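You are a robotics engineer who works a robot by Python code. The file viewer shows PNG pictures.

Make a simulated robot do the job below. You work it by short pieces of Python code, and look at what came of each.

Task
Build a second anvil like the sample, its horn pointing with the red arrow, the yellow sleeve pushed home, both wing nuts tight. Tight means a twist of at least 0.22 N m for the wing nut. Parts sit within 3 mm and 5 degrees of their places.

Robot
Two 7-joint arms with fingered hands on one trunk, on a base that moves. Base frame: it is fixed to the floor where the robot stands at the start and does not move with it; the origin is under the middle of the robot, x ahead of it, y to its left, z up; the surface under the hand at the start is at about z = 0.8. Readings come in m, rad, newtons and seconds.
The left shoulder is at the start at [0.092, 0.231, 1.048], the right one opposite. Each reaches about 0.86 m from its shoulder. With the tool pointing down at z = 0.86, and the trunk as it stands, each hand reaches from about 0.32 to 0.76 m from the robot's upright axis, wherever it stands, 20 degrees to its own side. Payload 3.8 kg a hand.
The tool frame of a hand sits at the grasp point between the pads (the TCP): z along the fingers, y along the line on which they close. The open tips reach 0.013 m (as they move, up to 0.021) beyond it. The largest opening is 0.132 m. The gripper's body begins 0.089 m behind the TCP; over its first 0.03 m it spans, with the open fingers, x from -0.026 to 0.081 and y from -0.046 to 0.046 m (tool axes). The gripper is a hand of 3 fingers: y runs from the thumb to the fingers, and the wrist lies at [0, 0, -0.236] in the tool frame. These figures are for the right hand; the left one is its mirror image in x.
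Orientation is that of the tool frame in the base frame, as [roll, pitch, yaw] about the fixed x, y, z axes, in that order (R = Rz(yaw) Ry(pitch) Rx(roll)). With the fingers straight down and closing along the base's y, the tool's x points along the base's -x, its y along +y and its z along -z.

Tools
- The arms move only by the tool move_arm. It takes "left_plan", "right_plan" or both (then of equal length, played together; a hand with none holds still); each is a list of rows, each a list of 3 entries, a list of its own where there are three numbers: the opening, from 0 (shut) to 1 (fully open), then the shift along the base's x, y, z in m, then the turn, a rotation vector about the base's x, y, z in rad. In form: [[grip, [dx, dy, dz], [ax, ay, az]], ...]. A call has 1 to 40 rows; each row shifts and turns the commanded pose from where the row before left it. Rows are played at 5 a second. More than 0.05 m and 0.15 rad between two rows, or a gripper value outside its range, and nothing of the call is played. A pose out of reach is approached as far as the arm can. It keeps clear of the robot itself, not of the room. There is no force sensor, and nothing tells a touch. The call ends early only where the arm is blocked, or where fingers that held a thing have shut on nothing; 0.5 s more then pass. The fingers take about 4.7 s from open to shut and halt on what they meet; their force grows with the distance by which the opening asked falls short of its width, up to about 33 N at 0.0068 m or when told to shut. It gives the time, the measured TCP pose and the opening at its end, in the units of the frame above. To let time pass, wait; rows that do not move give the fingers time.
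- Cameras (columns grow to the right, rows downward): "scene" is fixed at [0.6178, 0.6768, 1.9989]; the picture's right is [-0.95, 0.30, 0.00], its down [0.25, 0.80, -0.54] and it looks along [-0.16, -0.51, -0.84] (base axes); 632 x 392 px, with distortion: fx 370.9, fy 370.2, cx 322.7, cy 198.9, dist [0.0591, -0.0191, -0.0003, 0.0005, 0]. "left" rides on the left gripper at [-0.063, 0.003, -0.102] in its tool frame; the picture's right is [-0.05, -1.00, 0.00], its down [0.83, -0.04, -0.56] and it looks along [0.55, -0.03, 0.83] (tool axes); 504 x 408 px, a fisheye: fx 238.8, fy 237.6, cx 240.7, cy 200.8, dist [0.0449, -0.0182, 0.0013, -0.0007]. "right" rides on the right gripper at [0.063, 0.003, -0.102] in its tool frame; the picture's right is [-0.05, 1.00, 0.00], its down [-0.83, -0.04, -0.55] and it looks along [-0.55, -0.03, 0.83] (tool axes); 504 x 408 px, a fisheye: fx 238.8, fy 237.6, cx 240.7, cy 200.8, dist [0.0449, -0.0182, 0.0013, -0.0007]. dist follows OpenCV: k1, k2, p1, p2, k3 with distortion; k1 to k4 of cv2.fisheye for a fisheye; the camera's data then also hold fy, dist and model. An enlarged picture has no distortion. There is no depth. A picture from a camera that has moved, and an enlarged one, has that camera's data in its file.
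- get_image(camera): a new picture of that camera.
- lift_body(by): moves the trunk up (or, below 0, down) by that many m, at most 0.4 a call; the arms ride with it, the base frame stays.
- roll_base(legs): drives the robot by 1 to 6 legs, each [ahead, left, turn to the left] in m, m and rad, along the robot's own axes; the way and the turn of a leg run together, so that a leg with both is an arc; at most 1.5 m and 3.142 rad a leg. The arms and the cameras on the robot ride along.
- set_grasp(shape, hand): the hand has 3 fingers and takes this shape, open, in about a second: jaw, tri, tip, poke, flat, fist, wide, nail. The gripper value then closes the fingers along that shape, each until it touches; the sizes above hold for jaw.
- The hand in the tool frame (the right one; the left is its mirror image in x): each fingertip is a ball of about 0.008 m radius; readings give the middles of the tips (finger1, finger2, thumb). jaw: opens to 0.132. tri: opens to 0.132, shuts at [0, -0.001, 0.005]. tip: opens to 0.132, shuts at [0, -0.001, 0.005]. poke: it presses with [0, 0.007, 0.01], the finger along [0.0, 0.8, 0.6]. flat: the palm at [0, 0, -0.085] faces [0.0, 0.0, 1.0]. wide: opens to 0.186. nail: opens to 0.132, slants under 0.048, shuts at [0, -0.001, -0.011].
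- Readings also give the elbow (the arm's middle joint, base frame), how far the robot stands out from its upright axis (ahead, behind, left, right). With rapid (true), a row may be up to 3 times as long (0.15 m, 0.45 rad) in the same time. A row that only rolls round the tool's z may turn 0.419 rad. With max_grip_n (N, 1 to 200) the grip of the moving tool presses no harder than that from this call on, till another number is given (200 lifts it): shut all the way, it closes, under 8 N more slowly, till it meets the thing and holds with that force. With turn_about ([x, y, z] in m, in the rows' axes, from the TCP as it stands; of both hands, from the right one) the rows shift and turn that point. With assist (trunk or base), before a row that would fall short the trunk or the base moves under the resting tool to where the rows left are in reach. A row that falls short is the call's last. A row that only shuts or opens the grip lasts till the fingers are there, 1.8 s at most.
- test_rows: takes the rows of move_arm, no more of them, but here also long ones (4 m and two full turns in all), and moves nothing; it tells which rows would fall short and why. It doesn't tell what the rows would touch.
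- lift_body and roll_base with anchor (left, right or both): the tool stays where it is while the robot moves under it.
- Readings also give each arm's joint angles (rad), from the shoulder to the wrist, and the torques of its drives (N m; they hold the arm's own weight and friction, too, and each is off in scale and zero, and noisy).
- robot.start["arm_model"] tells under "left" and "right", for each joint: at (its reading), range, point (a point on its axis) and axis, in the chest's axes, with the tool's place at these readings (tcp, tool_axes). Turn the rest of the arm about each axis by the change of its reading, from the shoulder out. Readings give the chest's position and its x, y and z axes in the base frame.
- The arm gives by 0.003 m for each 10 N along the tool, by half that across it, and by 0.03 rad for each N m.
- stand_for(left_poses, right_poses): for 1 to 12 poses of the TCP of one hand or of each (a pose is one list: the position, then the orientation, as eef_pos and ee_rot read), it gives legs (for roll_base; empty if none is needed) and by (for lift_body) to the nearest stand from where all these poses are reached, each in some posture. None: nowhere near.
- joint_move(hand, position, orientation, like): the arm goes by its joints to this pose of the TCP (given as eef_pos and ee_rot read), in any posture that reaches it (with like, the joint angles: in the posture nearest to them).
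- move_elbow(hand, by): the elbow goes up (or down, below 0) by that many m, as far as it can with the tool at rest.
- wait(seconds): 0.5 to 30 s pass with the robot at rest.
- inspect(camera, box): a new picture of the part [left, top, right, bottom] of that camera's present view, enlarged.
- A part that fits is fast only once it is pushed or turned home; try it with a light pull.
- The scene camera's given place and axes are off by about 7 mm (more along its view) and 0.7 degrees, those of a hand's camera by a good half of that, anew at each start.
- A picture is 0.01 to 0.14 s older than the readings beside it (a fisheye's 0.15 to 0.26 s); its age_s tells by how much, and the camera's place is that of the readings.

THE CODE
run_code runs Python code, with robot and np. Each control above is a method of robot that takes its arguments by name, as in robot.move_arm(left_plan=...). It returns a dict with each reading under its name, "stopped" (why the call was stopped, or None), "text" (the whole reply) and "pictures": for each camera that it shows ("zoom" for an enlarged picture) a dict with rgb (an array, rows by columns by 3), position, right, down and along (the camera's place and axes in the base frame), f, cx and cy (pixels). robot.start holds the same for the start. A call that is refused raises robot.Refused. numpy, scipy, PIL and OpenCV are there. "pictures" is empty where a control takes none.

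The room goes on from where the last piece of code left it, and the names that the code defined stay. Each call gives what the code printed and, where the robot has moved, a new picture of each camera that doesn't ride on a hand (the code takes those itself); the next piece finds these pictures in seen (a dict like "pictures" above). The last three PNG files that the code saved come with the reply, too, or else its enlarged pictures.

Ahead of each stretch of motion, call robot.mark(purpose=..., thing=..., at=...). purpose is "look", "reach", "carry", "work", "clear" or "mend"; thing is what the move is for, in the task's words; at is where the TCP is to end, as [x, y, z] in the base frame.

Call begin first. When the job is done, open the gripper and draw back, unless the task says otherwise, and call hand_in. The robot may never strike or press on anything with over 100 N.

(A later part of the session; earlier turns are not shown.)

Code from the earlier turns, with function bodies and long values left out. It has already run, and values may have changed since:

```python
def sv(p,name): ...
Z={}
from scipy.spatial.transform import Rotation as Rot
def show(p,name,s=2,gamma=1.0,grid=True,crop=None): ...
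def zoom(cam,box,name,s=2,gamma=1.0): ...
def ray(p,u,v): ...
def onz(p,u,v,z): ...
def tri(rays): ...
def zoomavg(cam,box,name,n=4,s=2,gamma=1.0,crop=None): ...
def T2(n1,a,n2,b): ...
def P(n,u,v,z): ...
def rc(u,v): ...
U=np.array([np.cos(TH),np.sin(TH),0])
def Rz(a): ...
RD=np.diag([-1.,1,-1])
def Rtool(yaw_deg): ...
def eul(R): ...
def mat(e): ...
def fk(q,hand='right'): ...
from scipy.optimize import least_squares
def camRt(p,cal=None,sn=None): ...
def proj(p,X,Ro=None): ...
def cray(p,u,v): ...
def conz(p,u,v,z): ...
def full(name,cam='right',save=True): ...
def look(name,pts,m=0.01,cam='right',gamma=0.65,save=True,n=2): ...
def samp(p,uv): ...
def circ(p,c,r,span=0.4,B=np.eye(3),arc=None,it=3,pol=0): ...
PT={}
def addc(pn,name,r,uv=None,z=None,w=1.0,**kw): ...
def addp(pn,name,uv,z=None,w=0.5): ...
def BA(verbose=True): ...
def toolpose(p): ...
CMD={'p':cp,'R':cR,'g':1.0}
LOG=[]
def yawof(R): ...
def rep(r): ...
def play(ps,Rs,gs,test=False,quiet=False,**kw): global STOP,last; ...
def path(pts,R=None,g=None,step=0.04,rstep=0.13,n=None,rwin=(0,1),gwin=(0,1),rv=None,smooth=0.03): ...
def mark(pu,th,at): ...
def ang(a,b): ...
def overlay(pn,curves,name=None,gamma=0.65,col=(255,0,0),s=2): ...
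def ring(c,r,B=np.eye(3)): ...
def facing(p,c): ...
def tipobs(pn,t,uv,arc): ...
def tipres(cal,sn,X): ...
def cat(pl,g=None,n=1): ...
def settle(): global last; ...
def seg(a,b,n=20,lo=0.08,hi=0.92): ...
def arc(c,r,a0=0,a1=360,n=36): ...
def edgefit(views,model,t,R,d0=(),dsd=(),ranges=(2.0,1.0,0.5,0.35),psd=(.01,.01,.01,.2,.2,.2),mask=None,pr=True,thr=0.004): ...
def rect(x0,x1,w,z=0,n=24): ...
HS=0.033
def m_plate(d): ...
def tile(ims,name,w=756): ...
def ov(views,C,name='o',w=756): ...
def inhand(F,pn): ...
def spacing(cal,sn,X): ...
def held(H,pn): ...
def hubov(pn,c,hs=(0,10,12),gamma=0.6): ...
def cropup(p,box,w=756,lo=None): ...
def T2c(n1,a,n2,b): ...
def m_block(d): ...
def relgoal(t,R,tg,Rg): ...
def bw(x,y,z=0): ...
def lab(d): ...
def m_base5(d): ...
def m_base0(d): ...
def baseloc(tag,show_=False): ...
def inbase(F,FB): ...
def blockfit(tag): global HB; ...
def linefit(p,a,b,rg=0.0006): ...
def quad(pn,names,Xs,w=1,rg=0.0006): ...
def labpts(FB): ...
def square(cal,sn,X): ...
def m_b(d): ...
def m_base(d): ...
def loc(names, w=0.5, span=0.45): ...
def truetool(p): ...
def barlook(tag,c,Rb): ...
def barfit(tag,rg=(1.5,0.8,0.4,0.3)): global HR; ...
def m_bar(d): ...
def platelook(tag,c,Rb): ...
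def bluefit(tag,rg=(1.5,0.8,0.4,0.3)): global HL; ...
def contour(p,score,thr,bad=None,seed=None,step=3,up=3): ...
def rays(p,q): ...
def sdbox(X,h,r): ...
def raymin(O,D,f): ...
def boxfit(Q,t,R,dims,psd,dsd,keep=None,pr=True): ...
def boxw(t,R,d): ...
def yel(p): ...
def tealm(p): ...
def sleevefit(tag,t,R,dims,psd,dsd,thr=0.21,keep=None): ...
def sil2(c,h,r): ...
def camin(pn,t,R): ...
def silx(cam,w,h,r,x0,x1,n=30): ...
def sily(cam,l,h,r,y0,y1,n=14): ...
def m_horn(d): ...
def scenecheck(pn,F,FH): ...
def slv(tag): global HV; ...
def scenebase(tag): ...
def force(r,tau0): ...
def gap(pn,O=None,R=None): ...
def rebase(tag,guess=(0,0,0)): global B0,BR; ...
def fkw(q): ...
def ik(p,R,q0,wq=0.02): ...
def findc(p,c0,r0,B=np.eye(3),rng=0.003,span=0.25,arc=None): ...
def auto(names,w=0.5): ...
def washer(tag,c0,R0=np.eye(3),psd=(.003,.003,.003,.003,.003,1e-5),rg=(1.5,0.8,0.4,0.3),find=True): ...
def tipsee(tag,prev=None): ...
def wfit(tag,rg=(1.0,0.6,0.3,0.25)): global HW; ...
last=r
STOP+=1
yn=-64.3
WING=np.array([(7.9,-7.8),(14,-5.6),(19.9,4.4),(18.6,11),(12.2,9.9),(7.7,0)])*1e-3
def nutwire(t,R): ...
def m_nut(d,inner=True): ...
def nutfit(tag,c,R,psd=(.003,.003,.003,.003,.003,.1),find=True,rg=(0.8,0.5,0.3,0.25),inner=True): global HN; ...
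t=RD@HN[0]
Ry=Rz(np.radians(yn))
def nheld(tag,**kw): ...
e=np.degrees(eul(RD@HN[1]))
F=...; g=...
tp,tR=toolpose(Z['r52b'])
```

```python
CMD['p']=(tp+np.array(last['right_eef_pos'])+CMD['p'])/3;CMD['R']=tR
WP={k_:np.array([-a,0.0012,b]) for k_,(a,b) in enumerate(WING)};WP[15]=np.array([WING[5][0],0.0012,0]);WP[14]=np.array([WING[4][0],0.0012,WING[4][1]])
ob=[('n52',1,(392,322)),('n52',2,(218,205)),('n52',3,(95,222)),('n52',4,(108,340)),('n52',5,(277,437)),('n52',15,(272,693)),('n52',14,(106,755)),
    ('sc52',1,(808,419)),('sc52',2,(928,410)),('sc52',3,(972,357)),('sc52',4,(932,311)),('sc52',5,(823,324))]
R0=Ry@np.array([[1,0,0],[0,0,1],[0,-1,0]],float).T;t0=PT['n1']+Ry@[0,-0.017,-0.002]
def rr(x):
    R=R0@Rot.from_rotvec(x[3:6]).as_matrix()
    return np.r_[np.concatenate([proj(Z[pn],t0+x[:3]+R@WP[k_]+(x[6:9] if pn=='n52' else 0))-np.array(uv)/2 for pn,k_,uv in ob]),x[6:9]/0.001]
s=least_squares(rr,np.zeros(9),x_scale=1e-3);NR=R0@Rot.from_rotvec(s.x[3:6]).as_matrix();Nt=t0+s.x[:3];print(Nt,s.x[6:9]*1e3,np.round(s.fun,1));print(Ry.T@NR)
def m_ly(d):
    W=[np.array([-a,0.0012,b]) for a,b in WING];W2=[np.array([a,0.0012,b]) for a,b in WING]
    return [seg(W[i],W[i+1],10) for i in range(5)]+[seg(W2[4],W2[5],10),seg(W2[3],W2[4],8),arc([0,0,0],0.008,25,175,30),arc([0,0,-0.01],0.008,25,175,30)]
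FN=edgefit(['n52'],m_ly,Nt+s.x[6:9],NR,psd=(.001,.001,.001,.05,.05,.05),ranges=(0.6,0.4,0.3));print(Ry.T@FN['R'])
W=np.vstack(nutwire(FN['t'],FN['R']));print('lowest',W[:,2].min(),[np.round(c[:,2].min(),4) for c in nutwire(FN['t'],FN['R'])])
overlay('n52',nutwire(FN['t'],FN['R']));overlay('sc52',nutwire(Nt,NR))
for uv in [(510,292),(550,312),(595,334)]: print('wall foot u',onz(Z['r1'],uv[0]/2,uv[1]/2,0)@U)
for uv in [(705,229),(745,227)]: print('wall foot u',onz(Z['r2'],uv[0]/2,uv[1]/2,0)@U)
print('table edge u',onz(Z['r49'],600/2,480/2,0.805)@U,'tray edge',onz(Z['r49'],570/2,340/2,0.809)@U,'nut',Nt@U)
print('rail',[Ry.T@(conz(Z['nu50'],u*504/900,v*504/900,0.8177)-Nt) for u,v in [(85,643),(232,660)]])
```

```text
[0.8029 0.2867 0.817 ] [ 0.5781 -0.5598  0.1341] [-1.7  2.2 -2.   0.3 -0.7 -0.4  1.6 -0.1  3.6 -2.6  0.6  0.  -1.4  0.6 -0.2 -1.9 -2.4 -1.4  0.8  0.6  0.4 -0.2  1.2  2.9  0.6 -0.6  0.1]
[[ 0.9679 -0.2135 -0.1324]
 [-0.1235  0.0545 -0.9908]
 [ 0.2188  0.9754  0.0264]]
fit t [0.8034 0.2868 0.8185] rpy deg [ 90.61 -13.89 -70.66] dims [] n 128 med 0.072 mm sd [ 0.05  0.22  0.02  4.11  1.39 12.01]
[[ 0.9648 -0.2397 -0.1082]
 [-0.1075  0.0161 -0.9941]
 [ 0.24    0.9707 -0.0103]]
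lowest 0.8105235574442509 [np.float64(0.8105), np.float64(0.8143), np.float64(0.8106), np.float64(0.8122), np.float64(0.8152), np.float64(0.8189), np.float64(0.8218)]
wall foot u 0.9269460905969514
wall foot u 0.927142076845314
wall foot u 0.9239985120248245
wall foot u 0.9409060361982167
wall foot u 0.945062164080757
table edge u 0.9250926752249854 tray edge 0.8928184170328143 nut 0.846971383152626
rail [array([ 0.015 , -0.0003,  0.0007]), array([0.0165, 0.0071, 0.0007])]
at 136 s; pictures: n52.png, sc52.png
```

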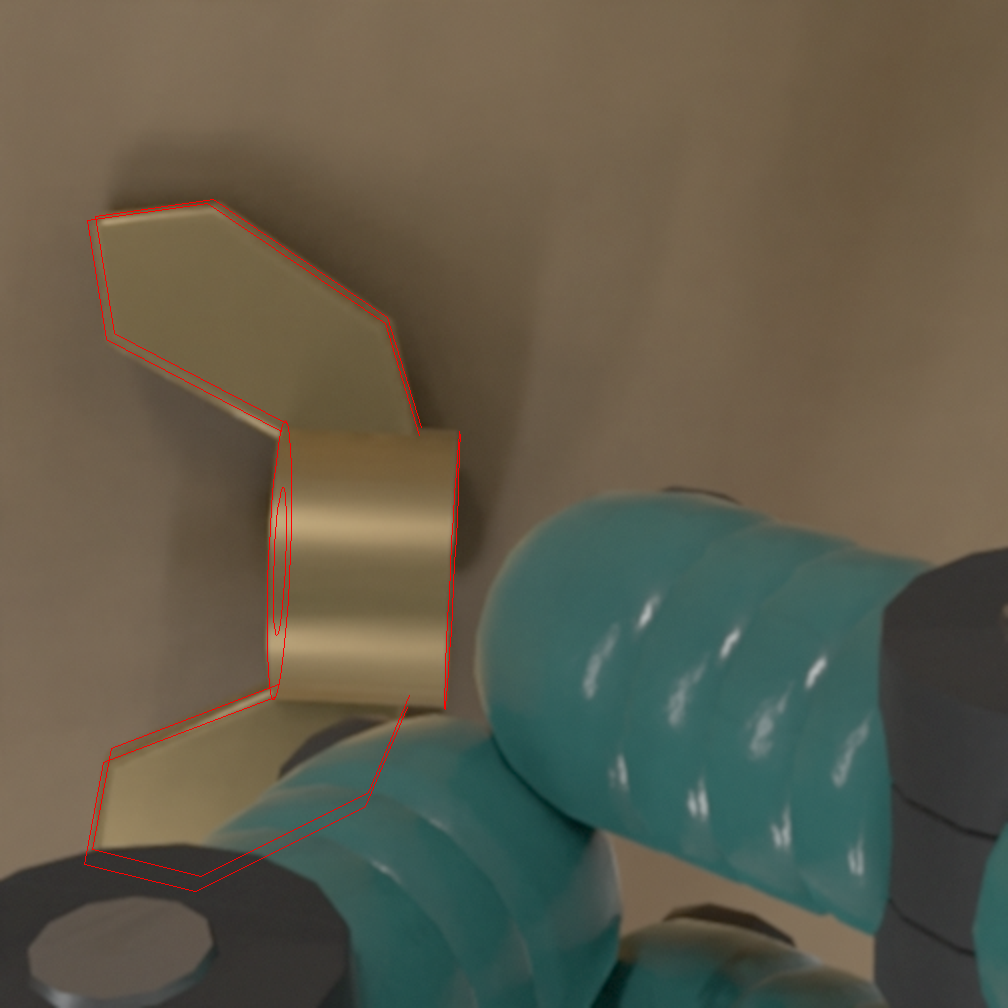

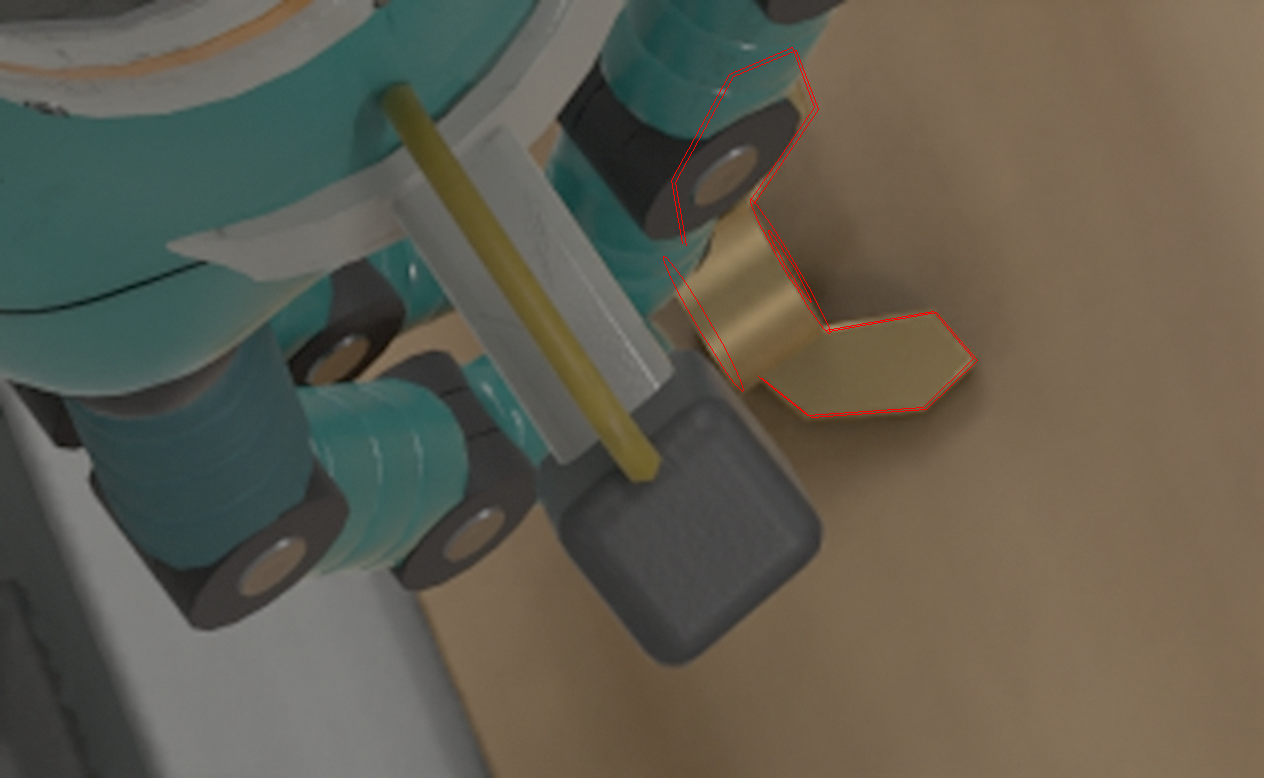

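```python
print(CMD['p'],eul(CMD['R']),CMD['g'])
full('s100','scene',True)
full('r100','right',True)
print(last['text'])
```

```text
[0.8171 0.293  0.858 ] [3.1387 0.0008 2.0242] 0.0
clock: 135.5
left_eef_pos: [0.3053, 0.5071, 1.1343]
left_ee_rot: [-3.141, 0.0, -2.387]
left_width: 0.132
left_shape: jaw
left_fingertips: [[-0.0118, 0.0739, 0.0048], [0.0126, 0.0738, 0.0049], [0.0005, -0.0755, 0.0038]]
left_joint angles: [2.848, 1.438, -1.447, 1.808, -0.822, 2.011, -0.433]
left_joint torques: [8.43, -3.02, 4.88, -3.09, -0.09, -0.08, 0.0]
left_elbow: [0.057, 0.5862, 1.2255]
right_eef_pos: [0.8171, 0.2938, 0.8589]
right_ee_rot: [3.14, -0.002, 2.023]
right_width: 0.0
right_shape: jaw
right_fingertips: [[0.0124, 0.0051, 0.0046], [-0.0126, 0.0058, 0.0059], [0.0003, -0.0054, 0.0039]]
right_joint angles: [2.204, 1.25, -1.614, 1.421, 1.841, -1.478, 0.923]
right_joint torques: [15.28, 3.13, 7.05, -1.28, 0.01, 0.1, 0.08]
right_elbow: [0.7309, 0.0062, 1.1102]
right joints allow a turn about the tool's z of: [2.094, -3.84]
trunk travel left (down, up): [-0.328, 0.153]
robot x, y, heading: [0.1857, 0.0855, 0.756]
stands out: [0.654, 0.283, 0.519, 0.506]
chest position: [0.2225, 0.1197, 1.028]
chest axes: [[0.6258, 0.5895, -0.5108], [-0.6857, 0.7279, 0.0], [0.3718, 0.3502, 0.8597]]
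stopped in row 5 (right hand): the held thing left the tool; the commanded pose is now the measured one
at 136 s; pictures: s100.png, r100.png
```

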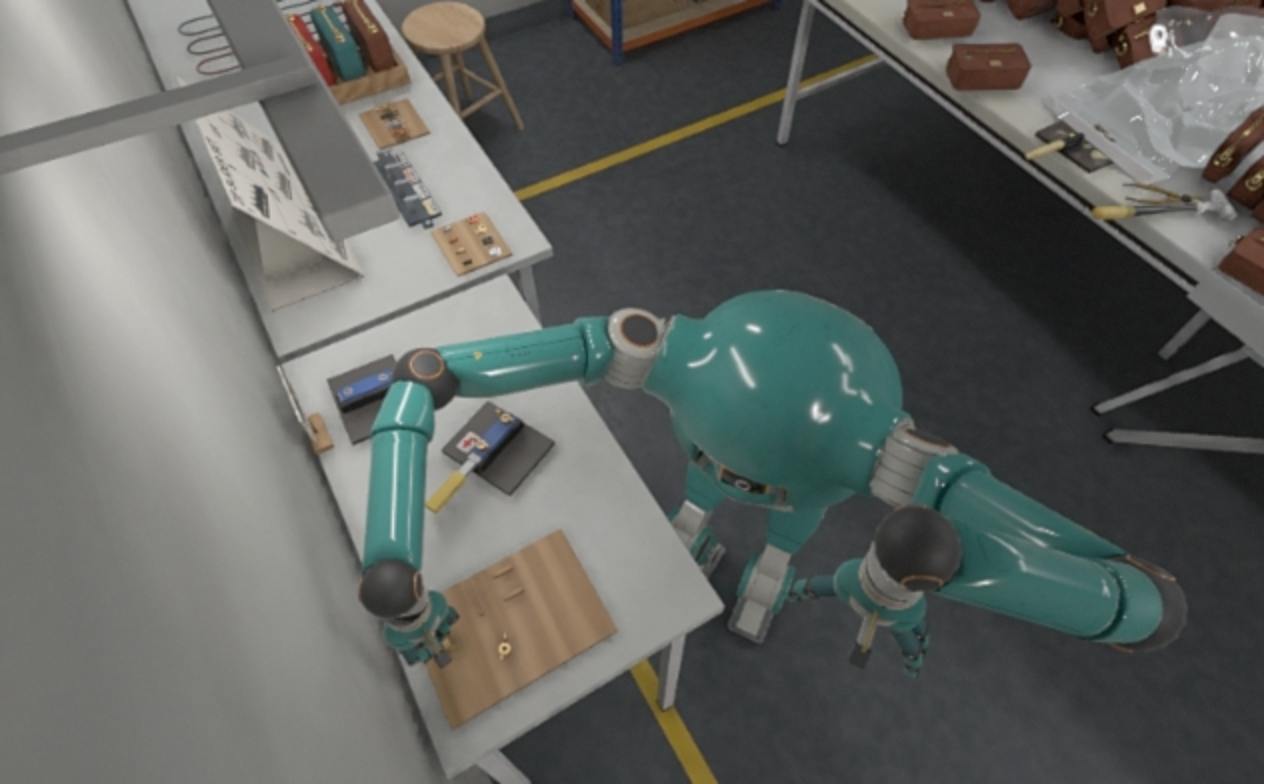

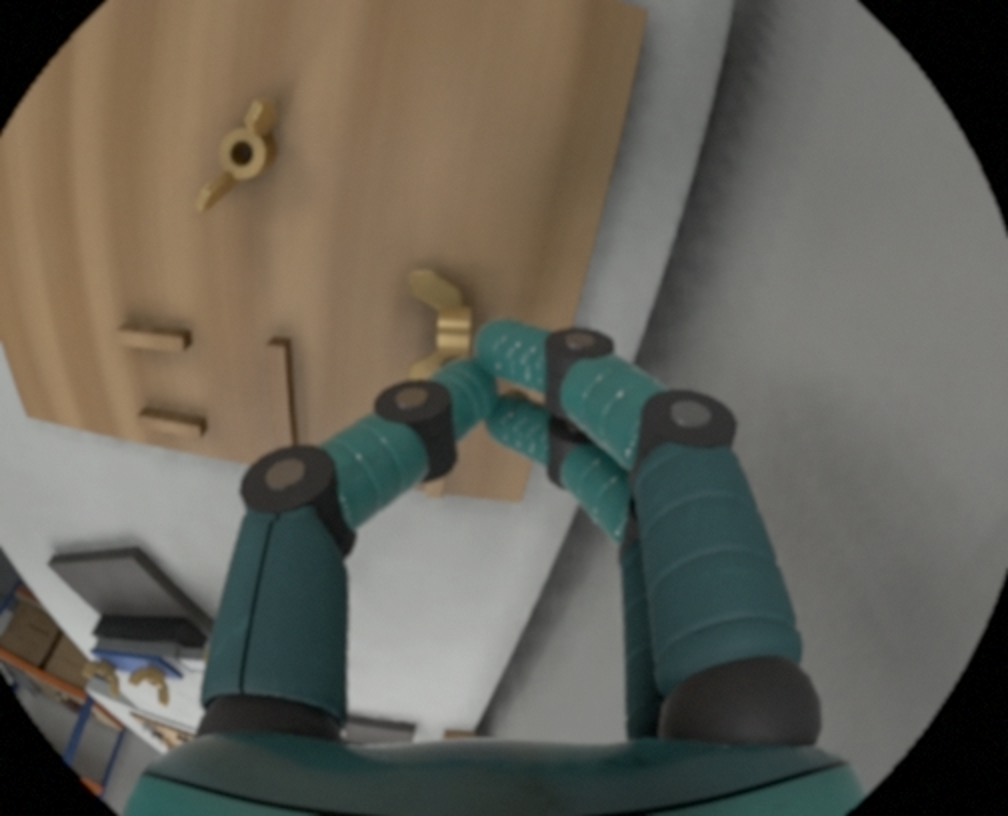

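```python
look('n1a',[Nt+np.array([0.03,0.03,0]),Nt-np.array([0.03,0.03,0]),Nt+np.array([0.03,-0.03,0]),Nt-np.array([0.03,-0.03,0])],0.005)
look('m2a',[np.array([0.7241,0.3226,0.8193])],0.03)
look('n1s',[Nt,np.array([0.7241,0.3226,0.8193])],0.04,cam='scene')
print(Nt,NR,WING)
```

```text
[0.8029 0.2867 0.817 ] [[ 0.3085 -0.0435 -0.9502]
 [-0.9257  0.216  -0.3104]
 [ 0.2188  0.9754  0.0264]] [[ 0.0079 -0.0078]
 [ 0.014  -0.0056]
 [ 0.0199  0.0044]
 [ 0.0186  0.011 ]
 [ 0.0122  0.0099]
 [ 0.0077  0.    ]]
at 136 s; pictures: n1a.png, m2a.png, n1s.png
```

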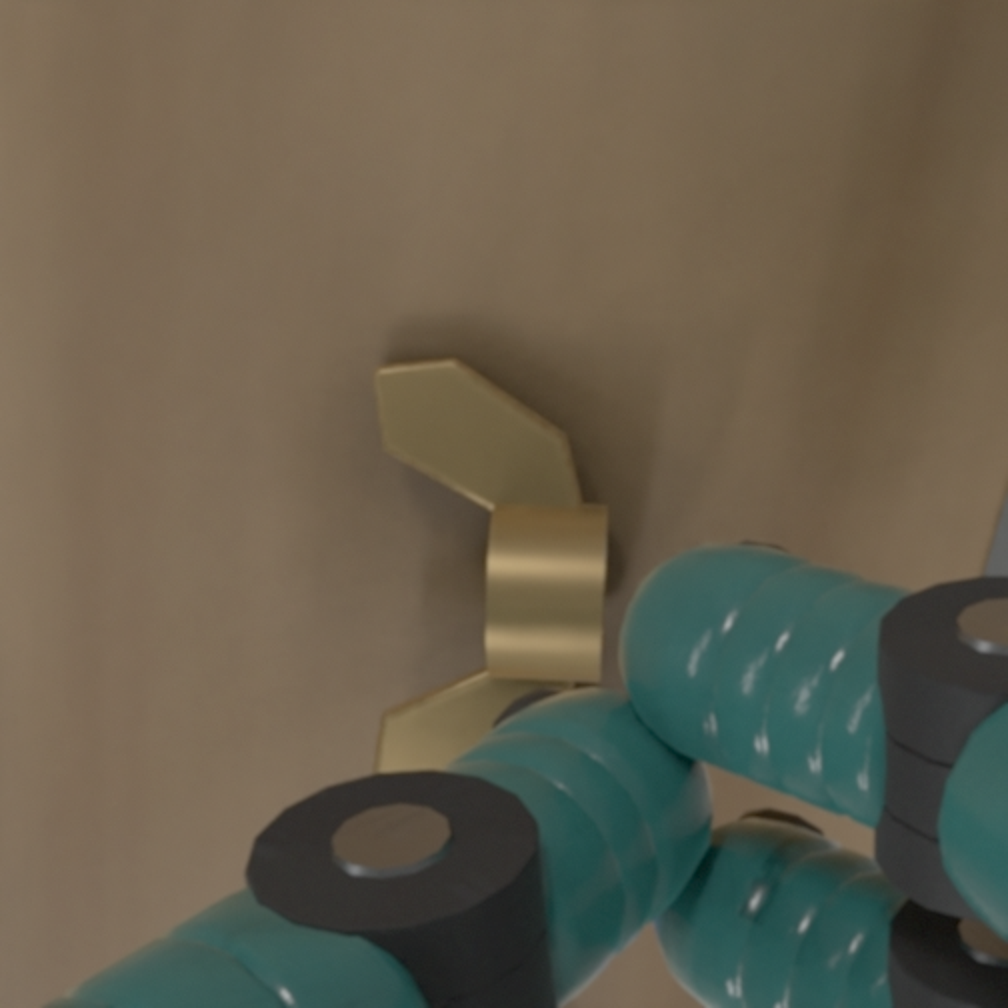

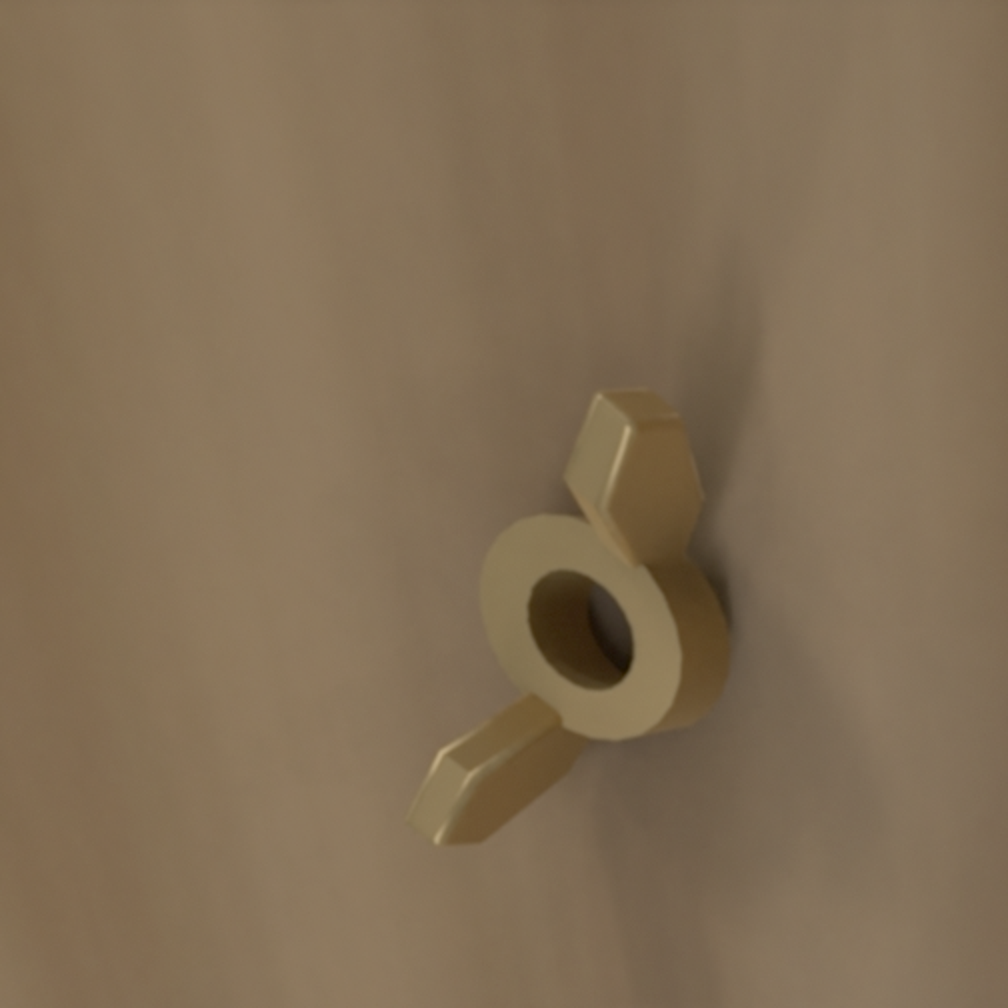

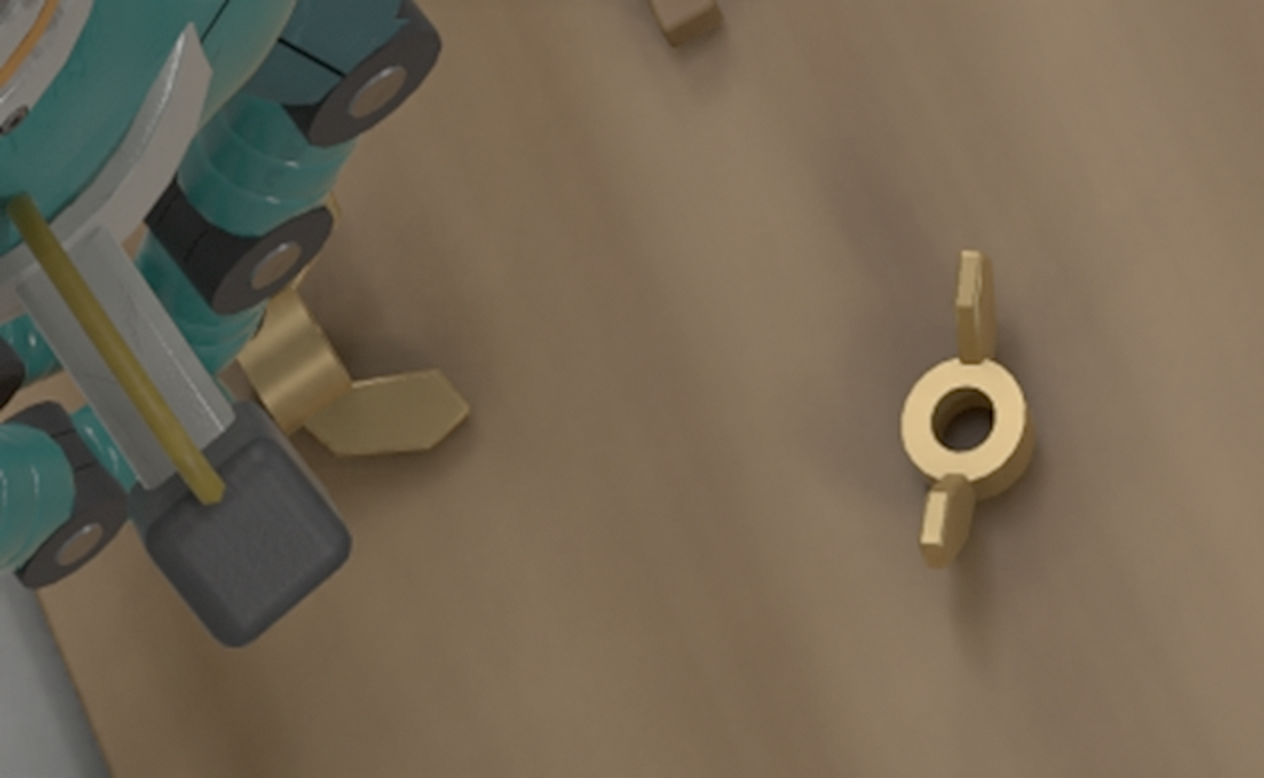

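```python
import importlib.util as u
for s_,c_,r_ in LOG:
    if r_['right_shape']=='nail' or s_>=STOP-5:
        print(s_,r_['right_shape'],round(c_['g'],3),np.round(c_['p'],4),r_['right_width'],r_['right_fingertips'],[k for k,v in Z.items() if v.get('stop')==s_ and v.get('model')=='fisheye'])
p=robot.inspect(camera='scene',box=[190,345,270,392])['pictures']['zoom'];p['cam']='scene';p['stop']=None;Z['wallz']=p;show(p,'wallz',2,0.6)
```

```text
41 nail 0.2 [0.7193 0.3681 0.835 ] 0.025 [[0.0117, 0.021, -0.0104], [-0.0119, 0.0199, -0.0092], [-0.001, -0.022, -0.0109]] ['r33', 'r33b']
42 nail 0.2 [0.719  0.3741 0.814 ] 0.025 [[0.0117, 0.021, -0.0104], [-0.0119, 0.0199, -0.0092], [-0.001, -0.022, -0.0109]] ['r34']
43 nail 0.2 [0.7172 0.3738 0.807 ] 0.025 [[0.0117, 0.021, -0.0104], [-0.0119, 0.0199, -0.0092], [-0.001, -0.022, -0.0109]] ['r35']
44 nail 0.2 [0.7172 0.3738 0.8059] 0.025 [[0.0117, 0.021, -0.0104], [-0.0119, 0.0199, -0.0092], [-0.001, -0.022, -0.0109]] []
45 nail 0.0 [0.7172 0.3738 0.8059] 0.0042 [[0.0119, 0.0066, -0.0127], [-0.0121, 0.0122, -0.01], [0.0003, -0.0147, -0.0113]] ['r36']
46 nail 0.0 [0.7172 0.3738 0.8359] 0.004 [[0.0119, 0.0066, -0.0127], [-0.0121, 0.0122, -0.01], [0.0003, -0.0147, -0.0113]] ['r37']
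47 nail 0.0 [ 0.8969 -0.2056  0.8684] 0.0039 [[0.0119, 0.0066, -0.0127], [-0.0121, 0.0122, -0.01], [0.0003, -0.0147, -0.0113]] ['r38']
48 nail 0.0 [ 0.8965 -0.2051  0.8614] 0.0035 [[0.0119, 0.0066, -0.0127], [-0.0118, 0.0108, -0.0101], [0.0, -0.0145, -0.0095]] ['r39']
49 nail 0.0 [ 0.8965 -0.205   0.8534] 0.003 [[0.0119, 0.0066, -0.0127], [-0.0118, 0.0108, -0.0101], [-0.0002, -0.0141, -0.0111]] ['r40']
50 nail 0.0 [ 0.8965 -0.205   0.8526] 0.003 [[0.0119, 0.0066, -0.0127], [-0.0118, 0.0108, -0.0101], [-0.0002, -0.0141, -0.0111]] []
51 nail 0.14 [ 0.8965 -0.205   0.8526] 0.0178 [[0.0113, 0.0169, -0.0107], [-0.0122, 0.0172, -0.0101], [0.0007, -0.0187, -0.0121]] []
52 nail 0.14 [0.8065 0.3878 0.813 ] 0.0181 [[0.0113, 0.0169, -0.0107], [-0.0122, 0.0172, -0.0101], [0.0007, -0.0187, -0.0121]] ['r41']
53 nail 0.14 [0.8052 0.3875 0.805 ] 0.0181 [[0.0113, 0.0169, -0.0107], [-0.0122, 0.0172, -0.0101], [0.0007, -0.0187, -0.0121]] []
54 nail 0.0 [0.8052 0.3875 0.805 ] 0.0047 [[0.0115, 0.0076, -0.0118], [-0.0119, 0.0124, -0.0099], [0.0001, -0.0135, -0.0107]] ['r43']
55 nail 0.0 [0.8052 0.3875 0.835 ] 0.0049 [[0.0115, 0.0076, -0.0118], [-0.0119, 0.0124, -0.0099], [0.0001, -0.0135, -0.0107]] ['r44']
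56 nail 0.0 [ 0.8322 -0.2189  0.8677] 0.0049 [[0.0115, 0.0076, -0.0118], [-0.0119, 0.0124, -0.0099], [0.0001, -0.0135, -0.0107]] ['r45']
57 nail 0.0 [ 0.8323 -0.2184  0.8607] 0.0049 [[0.0115, 0.0076, -0.0118], [-0.0119, 0.0124, -0.0099], [0.0001, -0.0135, -0.0107]] ['r46']
58 nail 0.0 [ 0.8321 -0.2188  0.8522] 0.0049 [[0.0115, 0.0076, -0.0118], [-0.0119, 0.0124, -0.0099], [0.0001, -0.0135, -0.0107]] ['r47']
59 nail 0.16 [ 0.8321 -0.2188  0.8522] 0.0203 [[0.0123, 0.0183, -0.0112], [-0.012, 0.0192, -0.0113], [0.0003, -0.0198, -0.012]] []
60 nail 0.16 [ 0.8291 -0.1888  0.905 ] 0.0209 [[0.0123, 0.0183, -0.0112], [-0.012, 0.0192, -0.0113], [0.0003, -0.0198, -0.012]] []
62 jaw 0.27 [0.8173 0.2926 0.85  ] 0.036 [[0.0117, 0.026, 0.0052], [-0.0125, 0.0247, 0.0046], [0.0004, -0.0264, 0.0038]] ['r49']
63 jaw 0.24 [0.8164 0.2928 0.8233] 0.0306 [[0.0117, 0.0243, 0.0062], [-0.0117, 0.0227, 0.0063], [0.0, -0.0252, 0.0044]] ['r50']
64 jaw 0.0 [0.8164 0.2928 0.8233] 0.0062 [[0.0121, 0.0089, 0.0051], [-0.0119, 0.0118, 0.0051], [0.0003, -0.0122, 0.0044]] ['r51']
65 jaw 0.0 [0.8164 0.2928 0.8573] 0.0 [[0.0124, 0.0051, 0.0046], [-0.0126, 0.0058, 0.0059], [0.0003, -0.0054, 0.0039]] ['r52', 'r52b', 'r100']
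at 136 s; pictures: wallz.png
```

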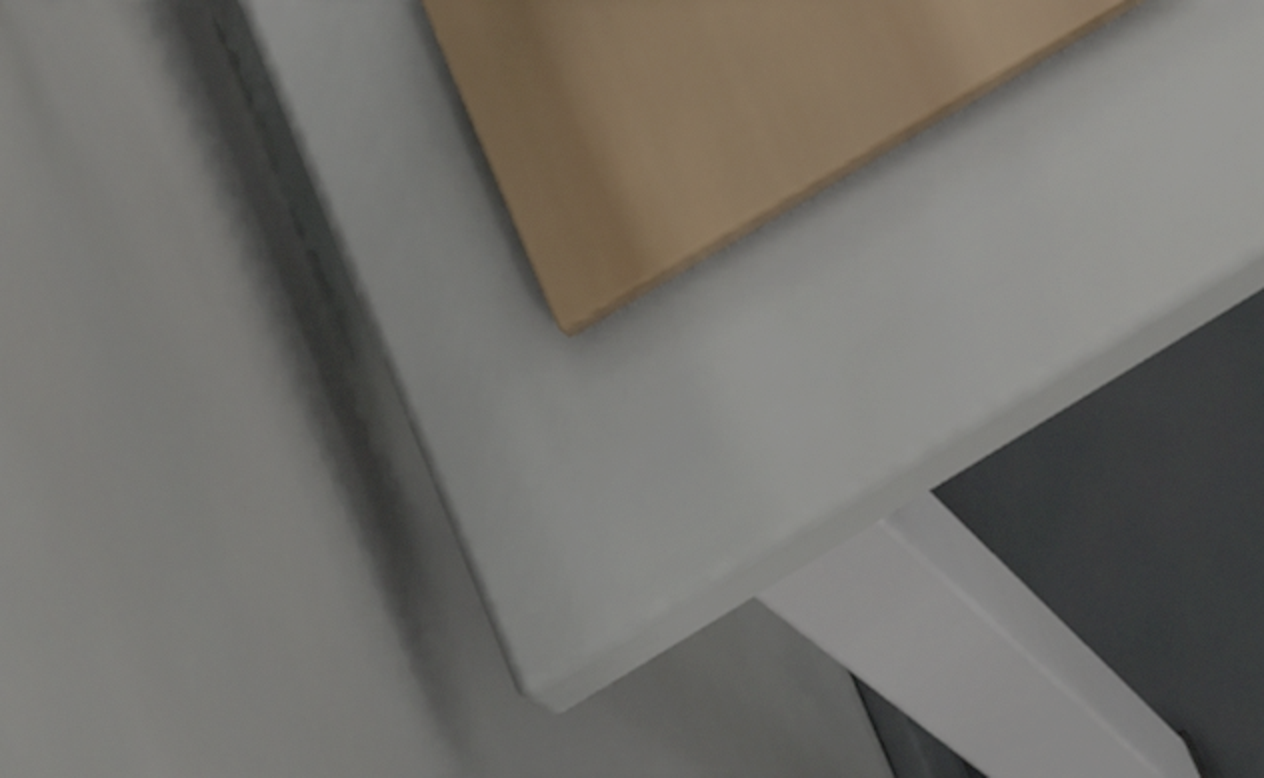

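```python
p=Z['wallz']
for uv in [(850,675),(893,777)]:
    print([round(float(conz(p,uv[0]/2,uv[1]/2,z)[:2]@U[:2]),4) for z in (0,0.08,0.1,0.12)])
print('table corner',conz(p,525/2,692/2,0.805)[:2]@U[:2],conz(p,245/2,2/2,0.805)[:2]@U[:2], U)
ims=[show(Z[k],'_t',2,0.7) for k in ['r35','r50','r51','r37']];tile(ims,'cmp',900)
print([k for k,v in Z.items() if v.get('stop') in (63,64)])
```

```text
[0.949, 0.9412, 0.9392, 0.9372]
[0.9491, 0.9412, 0.9392, 0.9373]
table corner 0.9215720374532982 0.9226851506683114 [0.974  0.2267 0.    ]
['r50', 'nu50', 'r51', 'nu51']
at 136 s; pictures: _t.png, cmp.png
```

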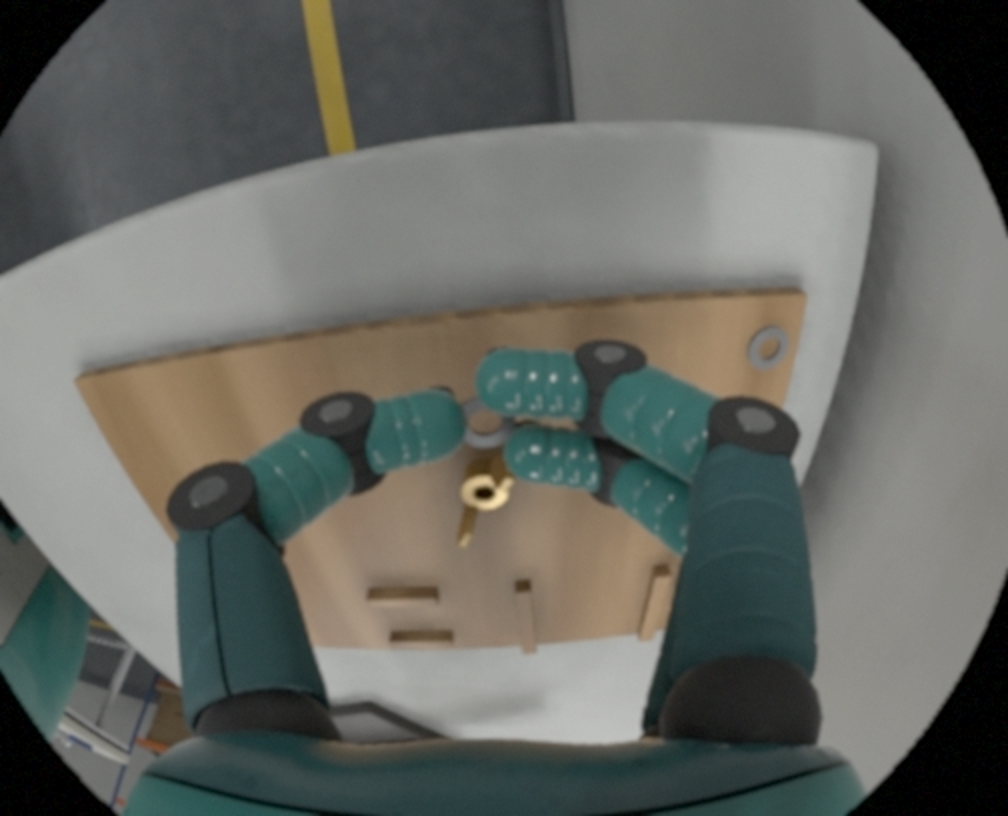

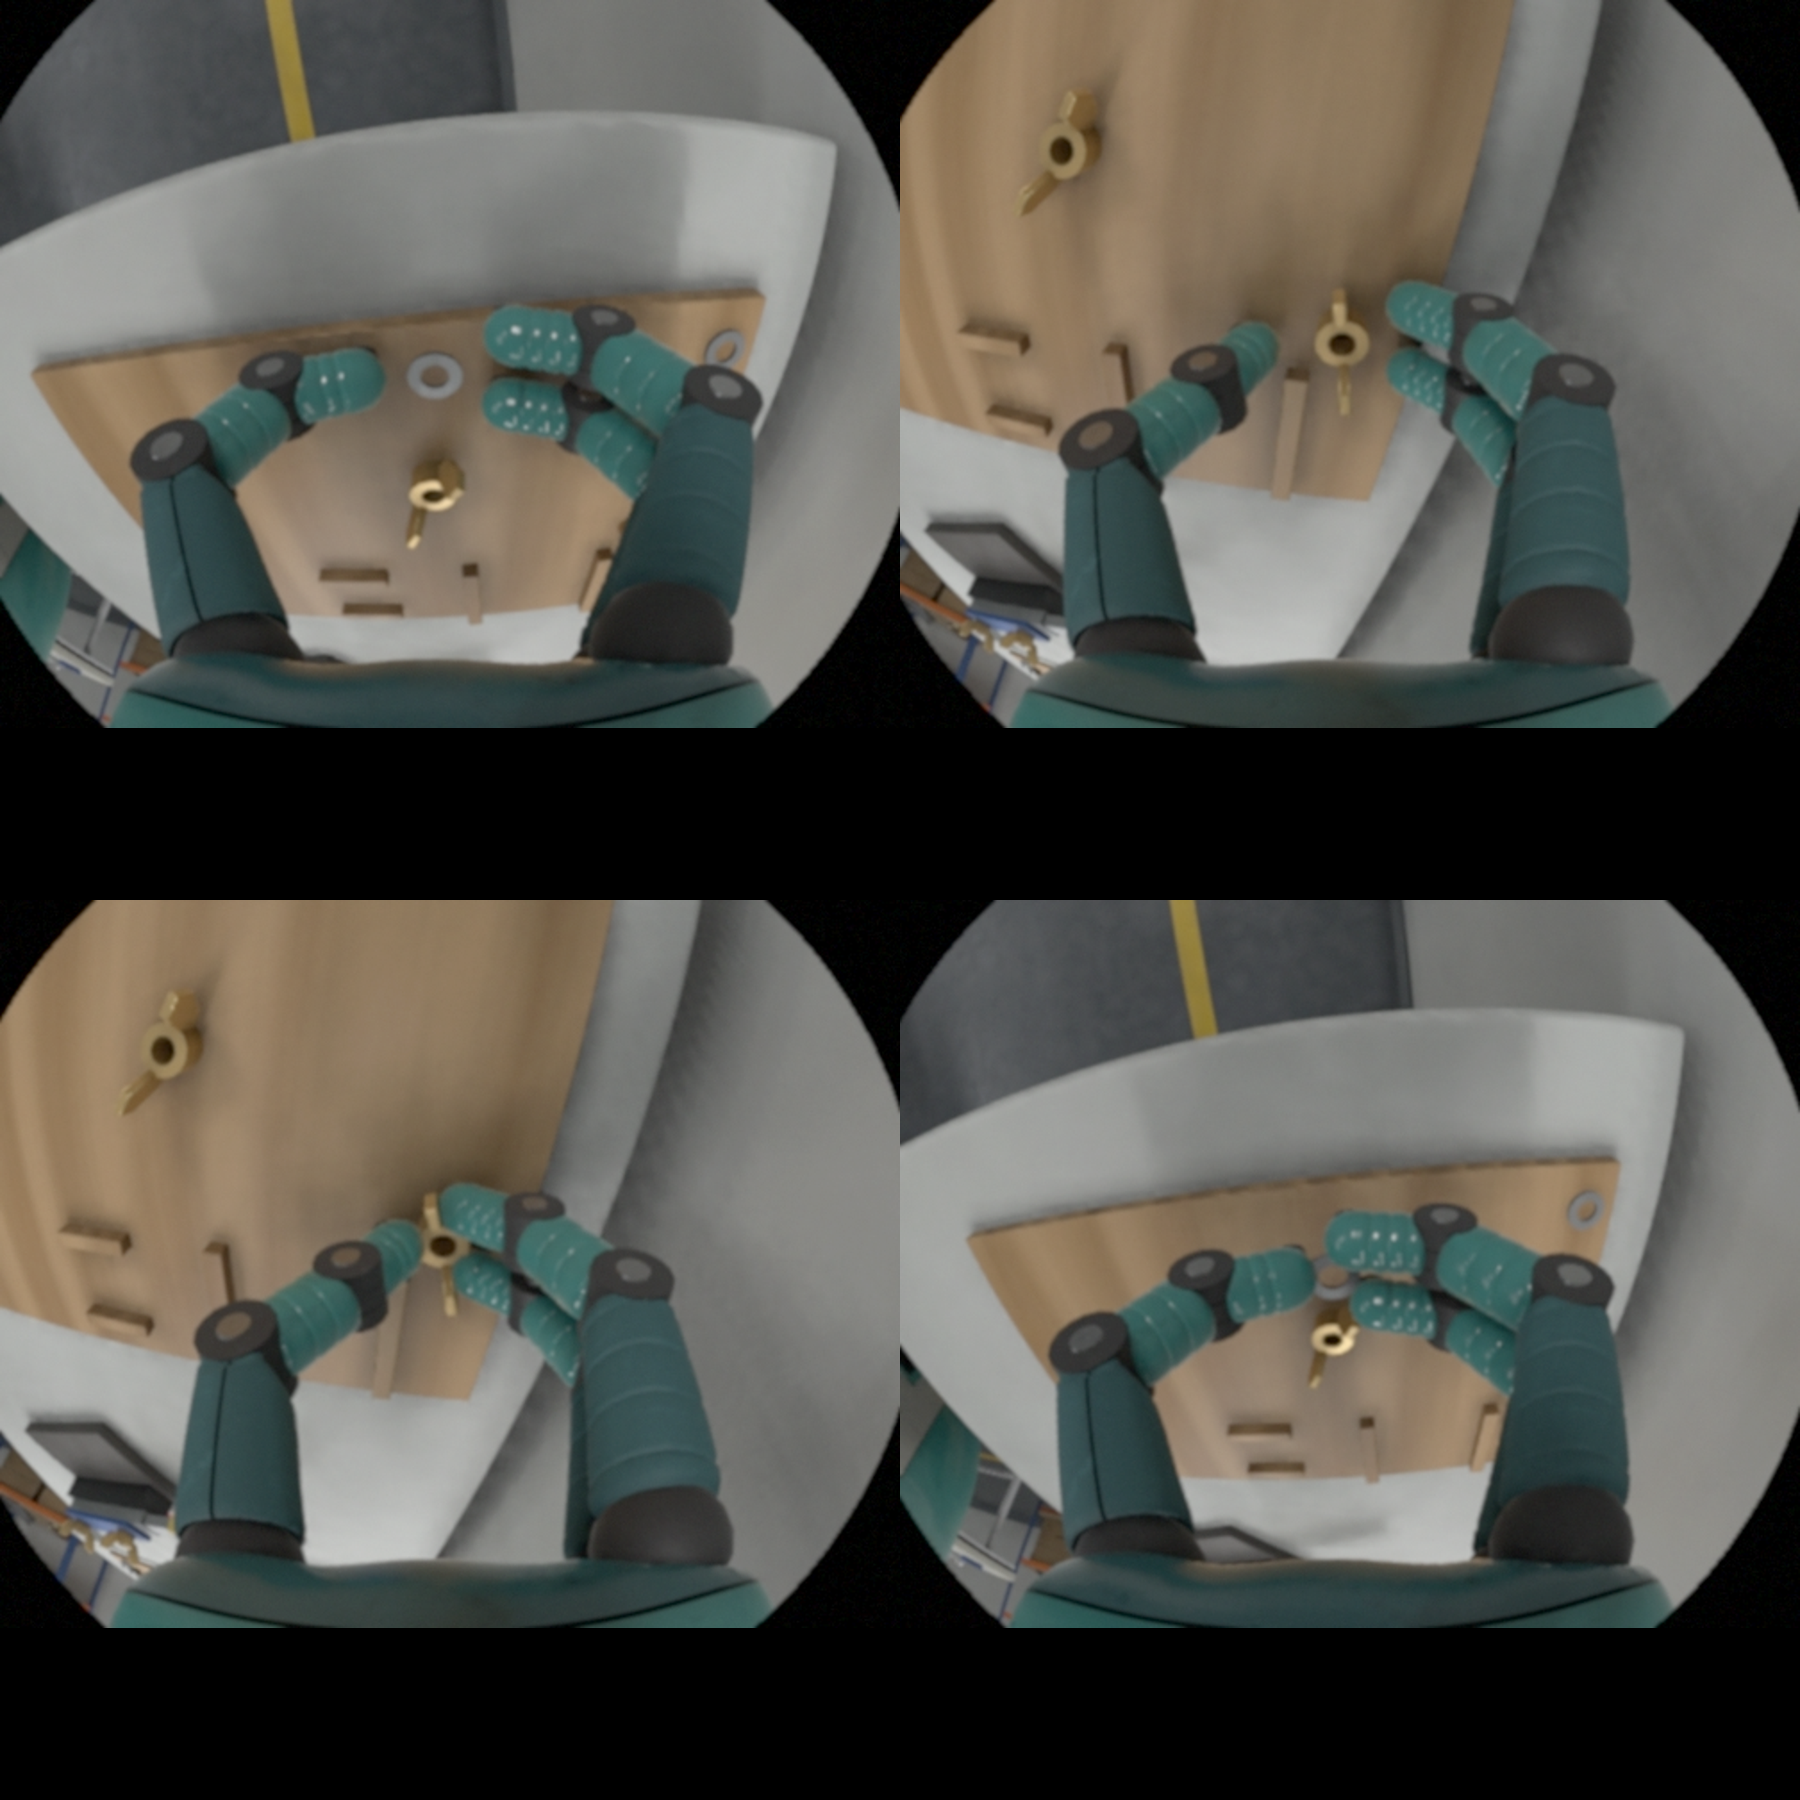

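```python
ims=[show(Z[k],'_t',2,0.7) for k in ['nu50','nu51']];tile(ims,'cmp',1000)
import os;os.remove('_t.png')
pw=None
for s_,c_,r_ in LOG:
    if c_['g']==0 and r_['right_shape']=='jaw':
        print(s_,np.round(c_['p'],3),r_['right_width'],r_['right_fingertips'])
def toolpt(pn,u,v,x):
    p=Z[pn];tp,tR=toolpose(p);o,d=cray(p,u,v);o=tR.T@(o-tp);d=tR.T@d;return np.round((o+d*(x-o[0])/d[0])*1e3,1)
k=504/900
for nm,pn,uv,x in [('nail f PIP','r35',(722,385),.0225),('edge','r35',(762,398),.0225),('nail f DIP','r35',(604,319),.021),('nail t PIP','r35',(168,443),.0115),('edge','r35',(131,460),.0115),('nail t DIP','r35',(270,366),.010),('jaw f PIP','r50',(672,375),.0225),('edge','r50',(715,390),.0225),('jaw f DIP','r50',(582,304),.021),('jaw t DIP','r50',(303,360),.010),('jaw t PIP','r50',(197,438),.0115)]:
    print(nm,toolpt(pn,uv[0]*k,uv[1]*k,x))
```

```text
3 [0.65  0.33  0.826] 0.0273 [[0.0124, 0.0197, 0.0048], [-0.0113, 0.0199, 0.0046], [0.0, -0.0202, 0.0026]]
4 [ 0.836 -0.184  0.897] 0.0271 [[0.0124, 0.0197, 0.0048], [-0.0113, 0.0199, 0.0046], [0.0, -0.0202, 0.0026]]
5 [ 0.868 -0.212  0.883] 0.0268 [[0.0124, 0.0197, 0.0048], [-0.0113, 0.0199, 0.0046], [0.0, -0.0202, 0.0026]]
6 [ 0.868 -0.213  0.871] 0.0264 [[0.0124, 0.0197, 0.0048], [-0.0113, 0.0199, 0.0046], [0.0, -0.0202, 0.0026]]
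7 [ 0.868 -0.212  0.832] 0.0264 [[0.0124, 0.0197, 0.0048], [-0.0113, 0.0199, 0.0046], [0.0, -0.0202, 0.0026]]
8 [ 0.868 -0.212  0.832] 0.0264 [[0.0124, 0.0197, 0.0048], [-0.0113, 0.0199, 0.0046], [0.0, -0.0202, 0.0026]]
12 [0.712 0.288 0.823] 0.0182 [[0.0121, 0.0175, 0.005], [-0.011, 0.0171, 0.0055], [-0.0005, -0.0156, 0.0024]]
13 [0.712 0.288 0.841] 0.0182 [[0.0121, 0.0175, 0.005], [-0.011, 0.0171, 0.0055], [-0.0001, -0.0161, 0.0037]]
14 [ 0.833 -0.22   0.886] 0.0182 [[0.0121, 0.0175, 0.005], [-0.011, 0.0171, 0.0055], [-0.0001, -0.0161, 0.0037]]
15 [ 0.834 -0.219  0.87 ] 0.0182 [[0.0121, 0.0175, 0.005], [-0.011, 0.0171, 0.0055], [-0.0001, -0.0161, 0.0037]]
16 [ 0.834 -0.22   0.85 ] 0.0184 [[0.0121, 0.0175, 0.005], [-0.011, 0.0171, 0.0055], [-0.0001, -0.0161, 0.0037]]
19 [0.79  0.234 0.823] 0.0251 [[0.0121, 0.0191, 0.0053], [-0.0125, 0.0196, 0.0055], [0.0003, -0.0212, 0.0036]]
20 [ 0.867 -0.212  0.876] 0.0251 [[0.0121, 0.0191, 0.0053], [-0.0125, 0.0196, 0.0055], [0.0003, -0.0212, 0.0036]]
21 [ 0.868 -0.212  0.855] 0.0251 [[0.0121, 0.0191, 0.0053], [-0.0125, 0.0196, 0.0055], [0.0003, -0.0212, 0.0036]]
24 [0.648 0.208 0.823] 0.0186 [[0.0122, 0.0165, 0.0049], [-0.0118, 0.0169, 0.0045], [-0.0002, -0.0164, 0.0025]]
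25 [ 0.648 -0.258  0.849] 0.019 [[0.0122, 0.0165, 0.0049], [-0.0118, 0.0169, 0.0045], [-0.0002, -0.0164, 0.0025]]
26 [ 0.664 -0.254  0.848] 0.019 [[0.0122, 0.0165, 0.0049], [-0.012, 0.0162, 0.0042], [-0.0002, -0.0164, 0.0025]]
27 [ 0.673 -0.253  0.848] 0.0191 [[0.0122, 0.0165, 0.0049], [-0.012, 0.0162, 0.0042], [-0.0002, -0.0164, 0.0025]]
28 [ 0.713 -0.245  0.848] 0.0191 [[0.0122, 0.0165, 0.0049], [-0.012, 0.0162, 0.0042], [-0.0002, -0.0164, 0.0025]]
29 [ 0.74  -0.239  0.849] 0.0188 [[0.0122, 0.0165, 0.0049], [-0.012, 0.0162, 0.0042], [0.0006, -0.0174, 0.0028]]
30 [ 0.743 -0.238  0.849] 0.0188 [[0.0122, 0.0165, 0.0049], [-0.012, 0.0162, 0.0042], [-0.0001, -0.015, 0.0028]]
31 [ 0.746 -0.237  0.849] 0.0188 [[0.0122, 0.0165, 0.0049], [-0.012, 0.0162, 0.0042], [0.0005, -0.0171, 0.0033]]
32 [ 0.738 -0.239  0.849] 0.0188 [[0.0122, 0.0165, 0.0049], [-0.012, 0.0162, 0.0042], [0.0005, -0.0171, 0.0033]]
33 [ 0.736 -0.239  0.849] 0.019 [[0.0122, 0.0165, 0.0049], [-0.012, 0.0162, 0.0042], [0.0005, -0.0171, 0.0033]]
34 [ 0.752 -0.236  0.849] 0.0191 [[0.0122, 0.0165, 0.0049], [-0.012, 0.0162, 0.0042], [0.0004, -0.0157, 0.0027]]
35 [ 0.741 -0.238  0.849] 0.0191 [[0.0122, 0.0165, 0.0049], [-0.012, 0.0162, 0.0042], [0.0004, -0.0157, 0.0027]]
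36 [ 0.745 -0.238  0.849] 0.0191 [[0.0122, 0.0165, 0.0049], [-0.012, 0.0162, 0.0042], [0.0004, -0.0157, 0.0027]]
64 [0.816 0.293 0.823] 0.0062 [[0.0121, 0.0089, 0.0051], [-0.0119, 0.0118, 0.0051], [0.0003, -0.0122, 0.0044]]
65 [0.816 0.293 0.857] 0.0 [[0.0124, 0.0051, 0.0046], [-0.0126, 0.0058, 0.0059], [0.0003, -0.0054, 0.0039]]
nail f PIP [ 22.5  48.5 -48.6]
edge [ 22.5  52.7 -52.2]
nail f DIP [ 21.   38.3 -21.9]
nail t PIP [ 11.5 -51.1 -45.8]
edge [ 11.5 -55.9 -50. ]
nail t DIP [ 10.  -40.4 -18.2]
jaw f PIP [ 22.5  42.  -45.3]
edge [ 22.5  46.8 -49.8]
jaw f DIP [ 21.   35.8 -14.2]
jaw t DIP [ 10.  -32.7 -16.1]
jaw t PIP [ 11.5 -45.8 -44.7]
at 136 s; pictures: cmp.png
```

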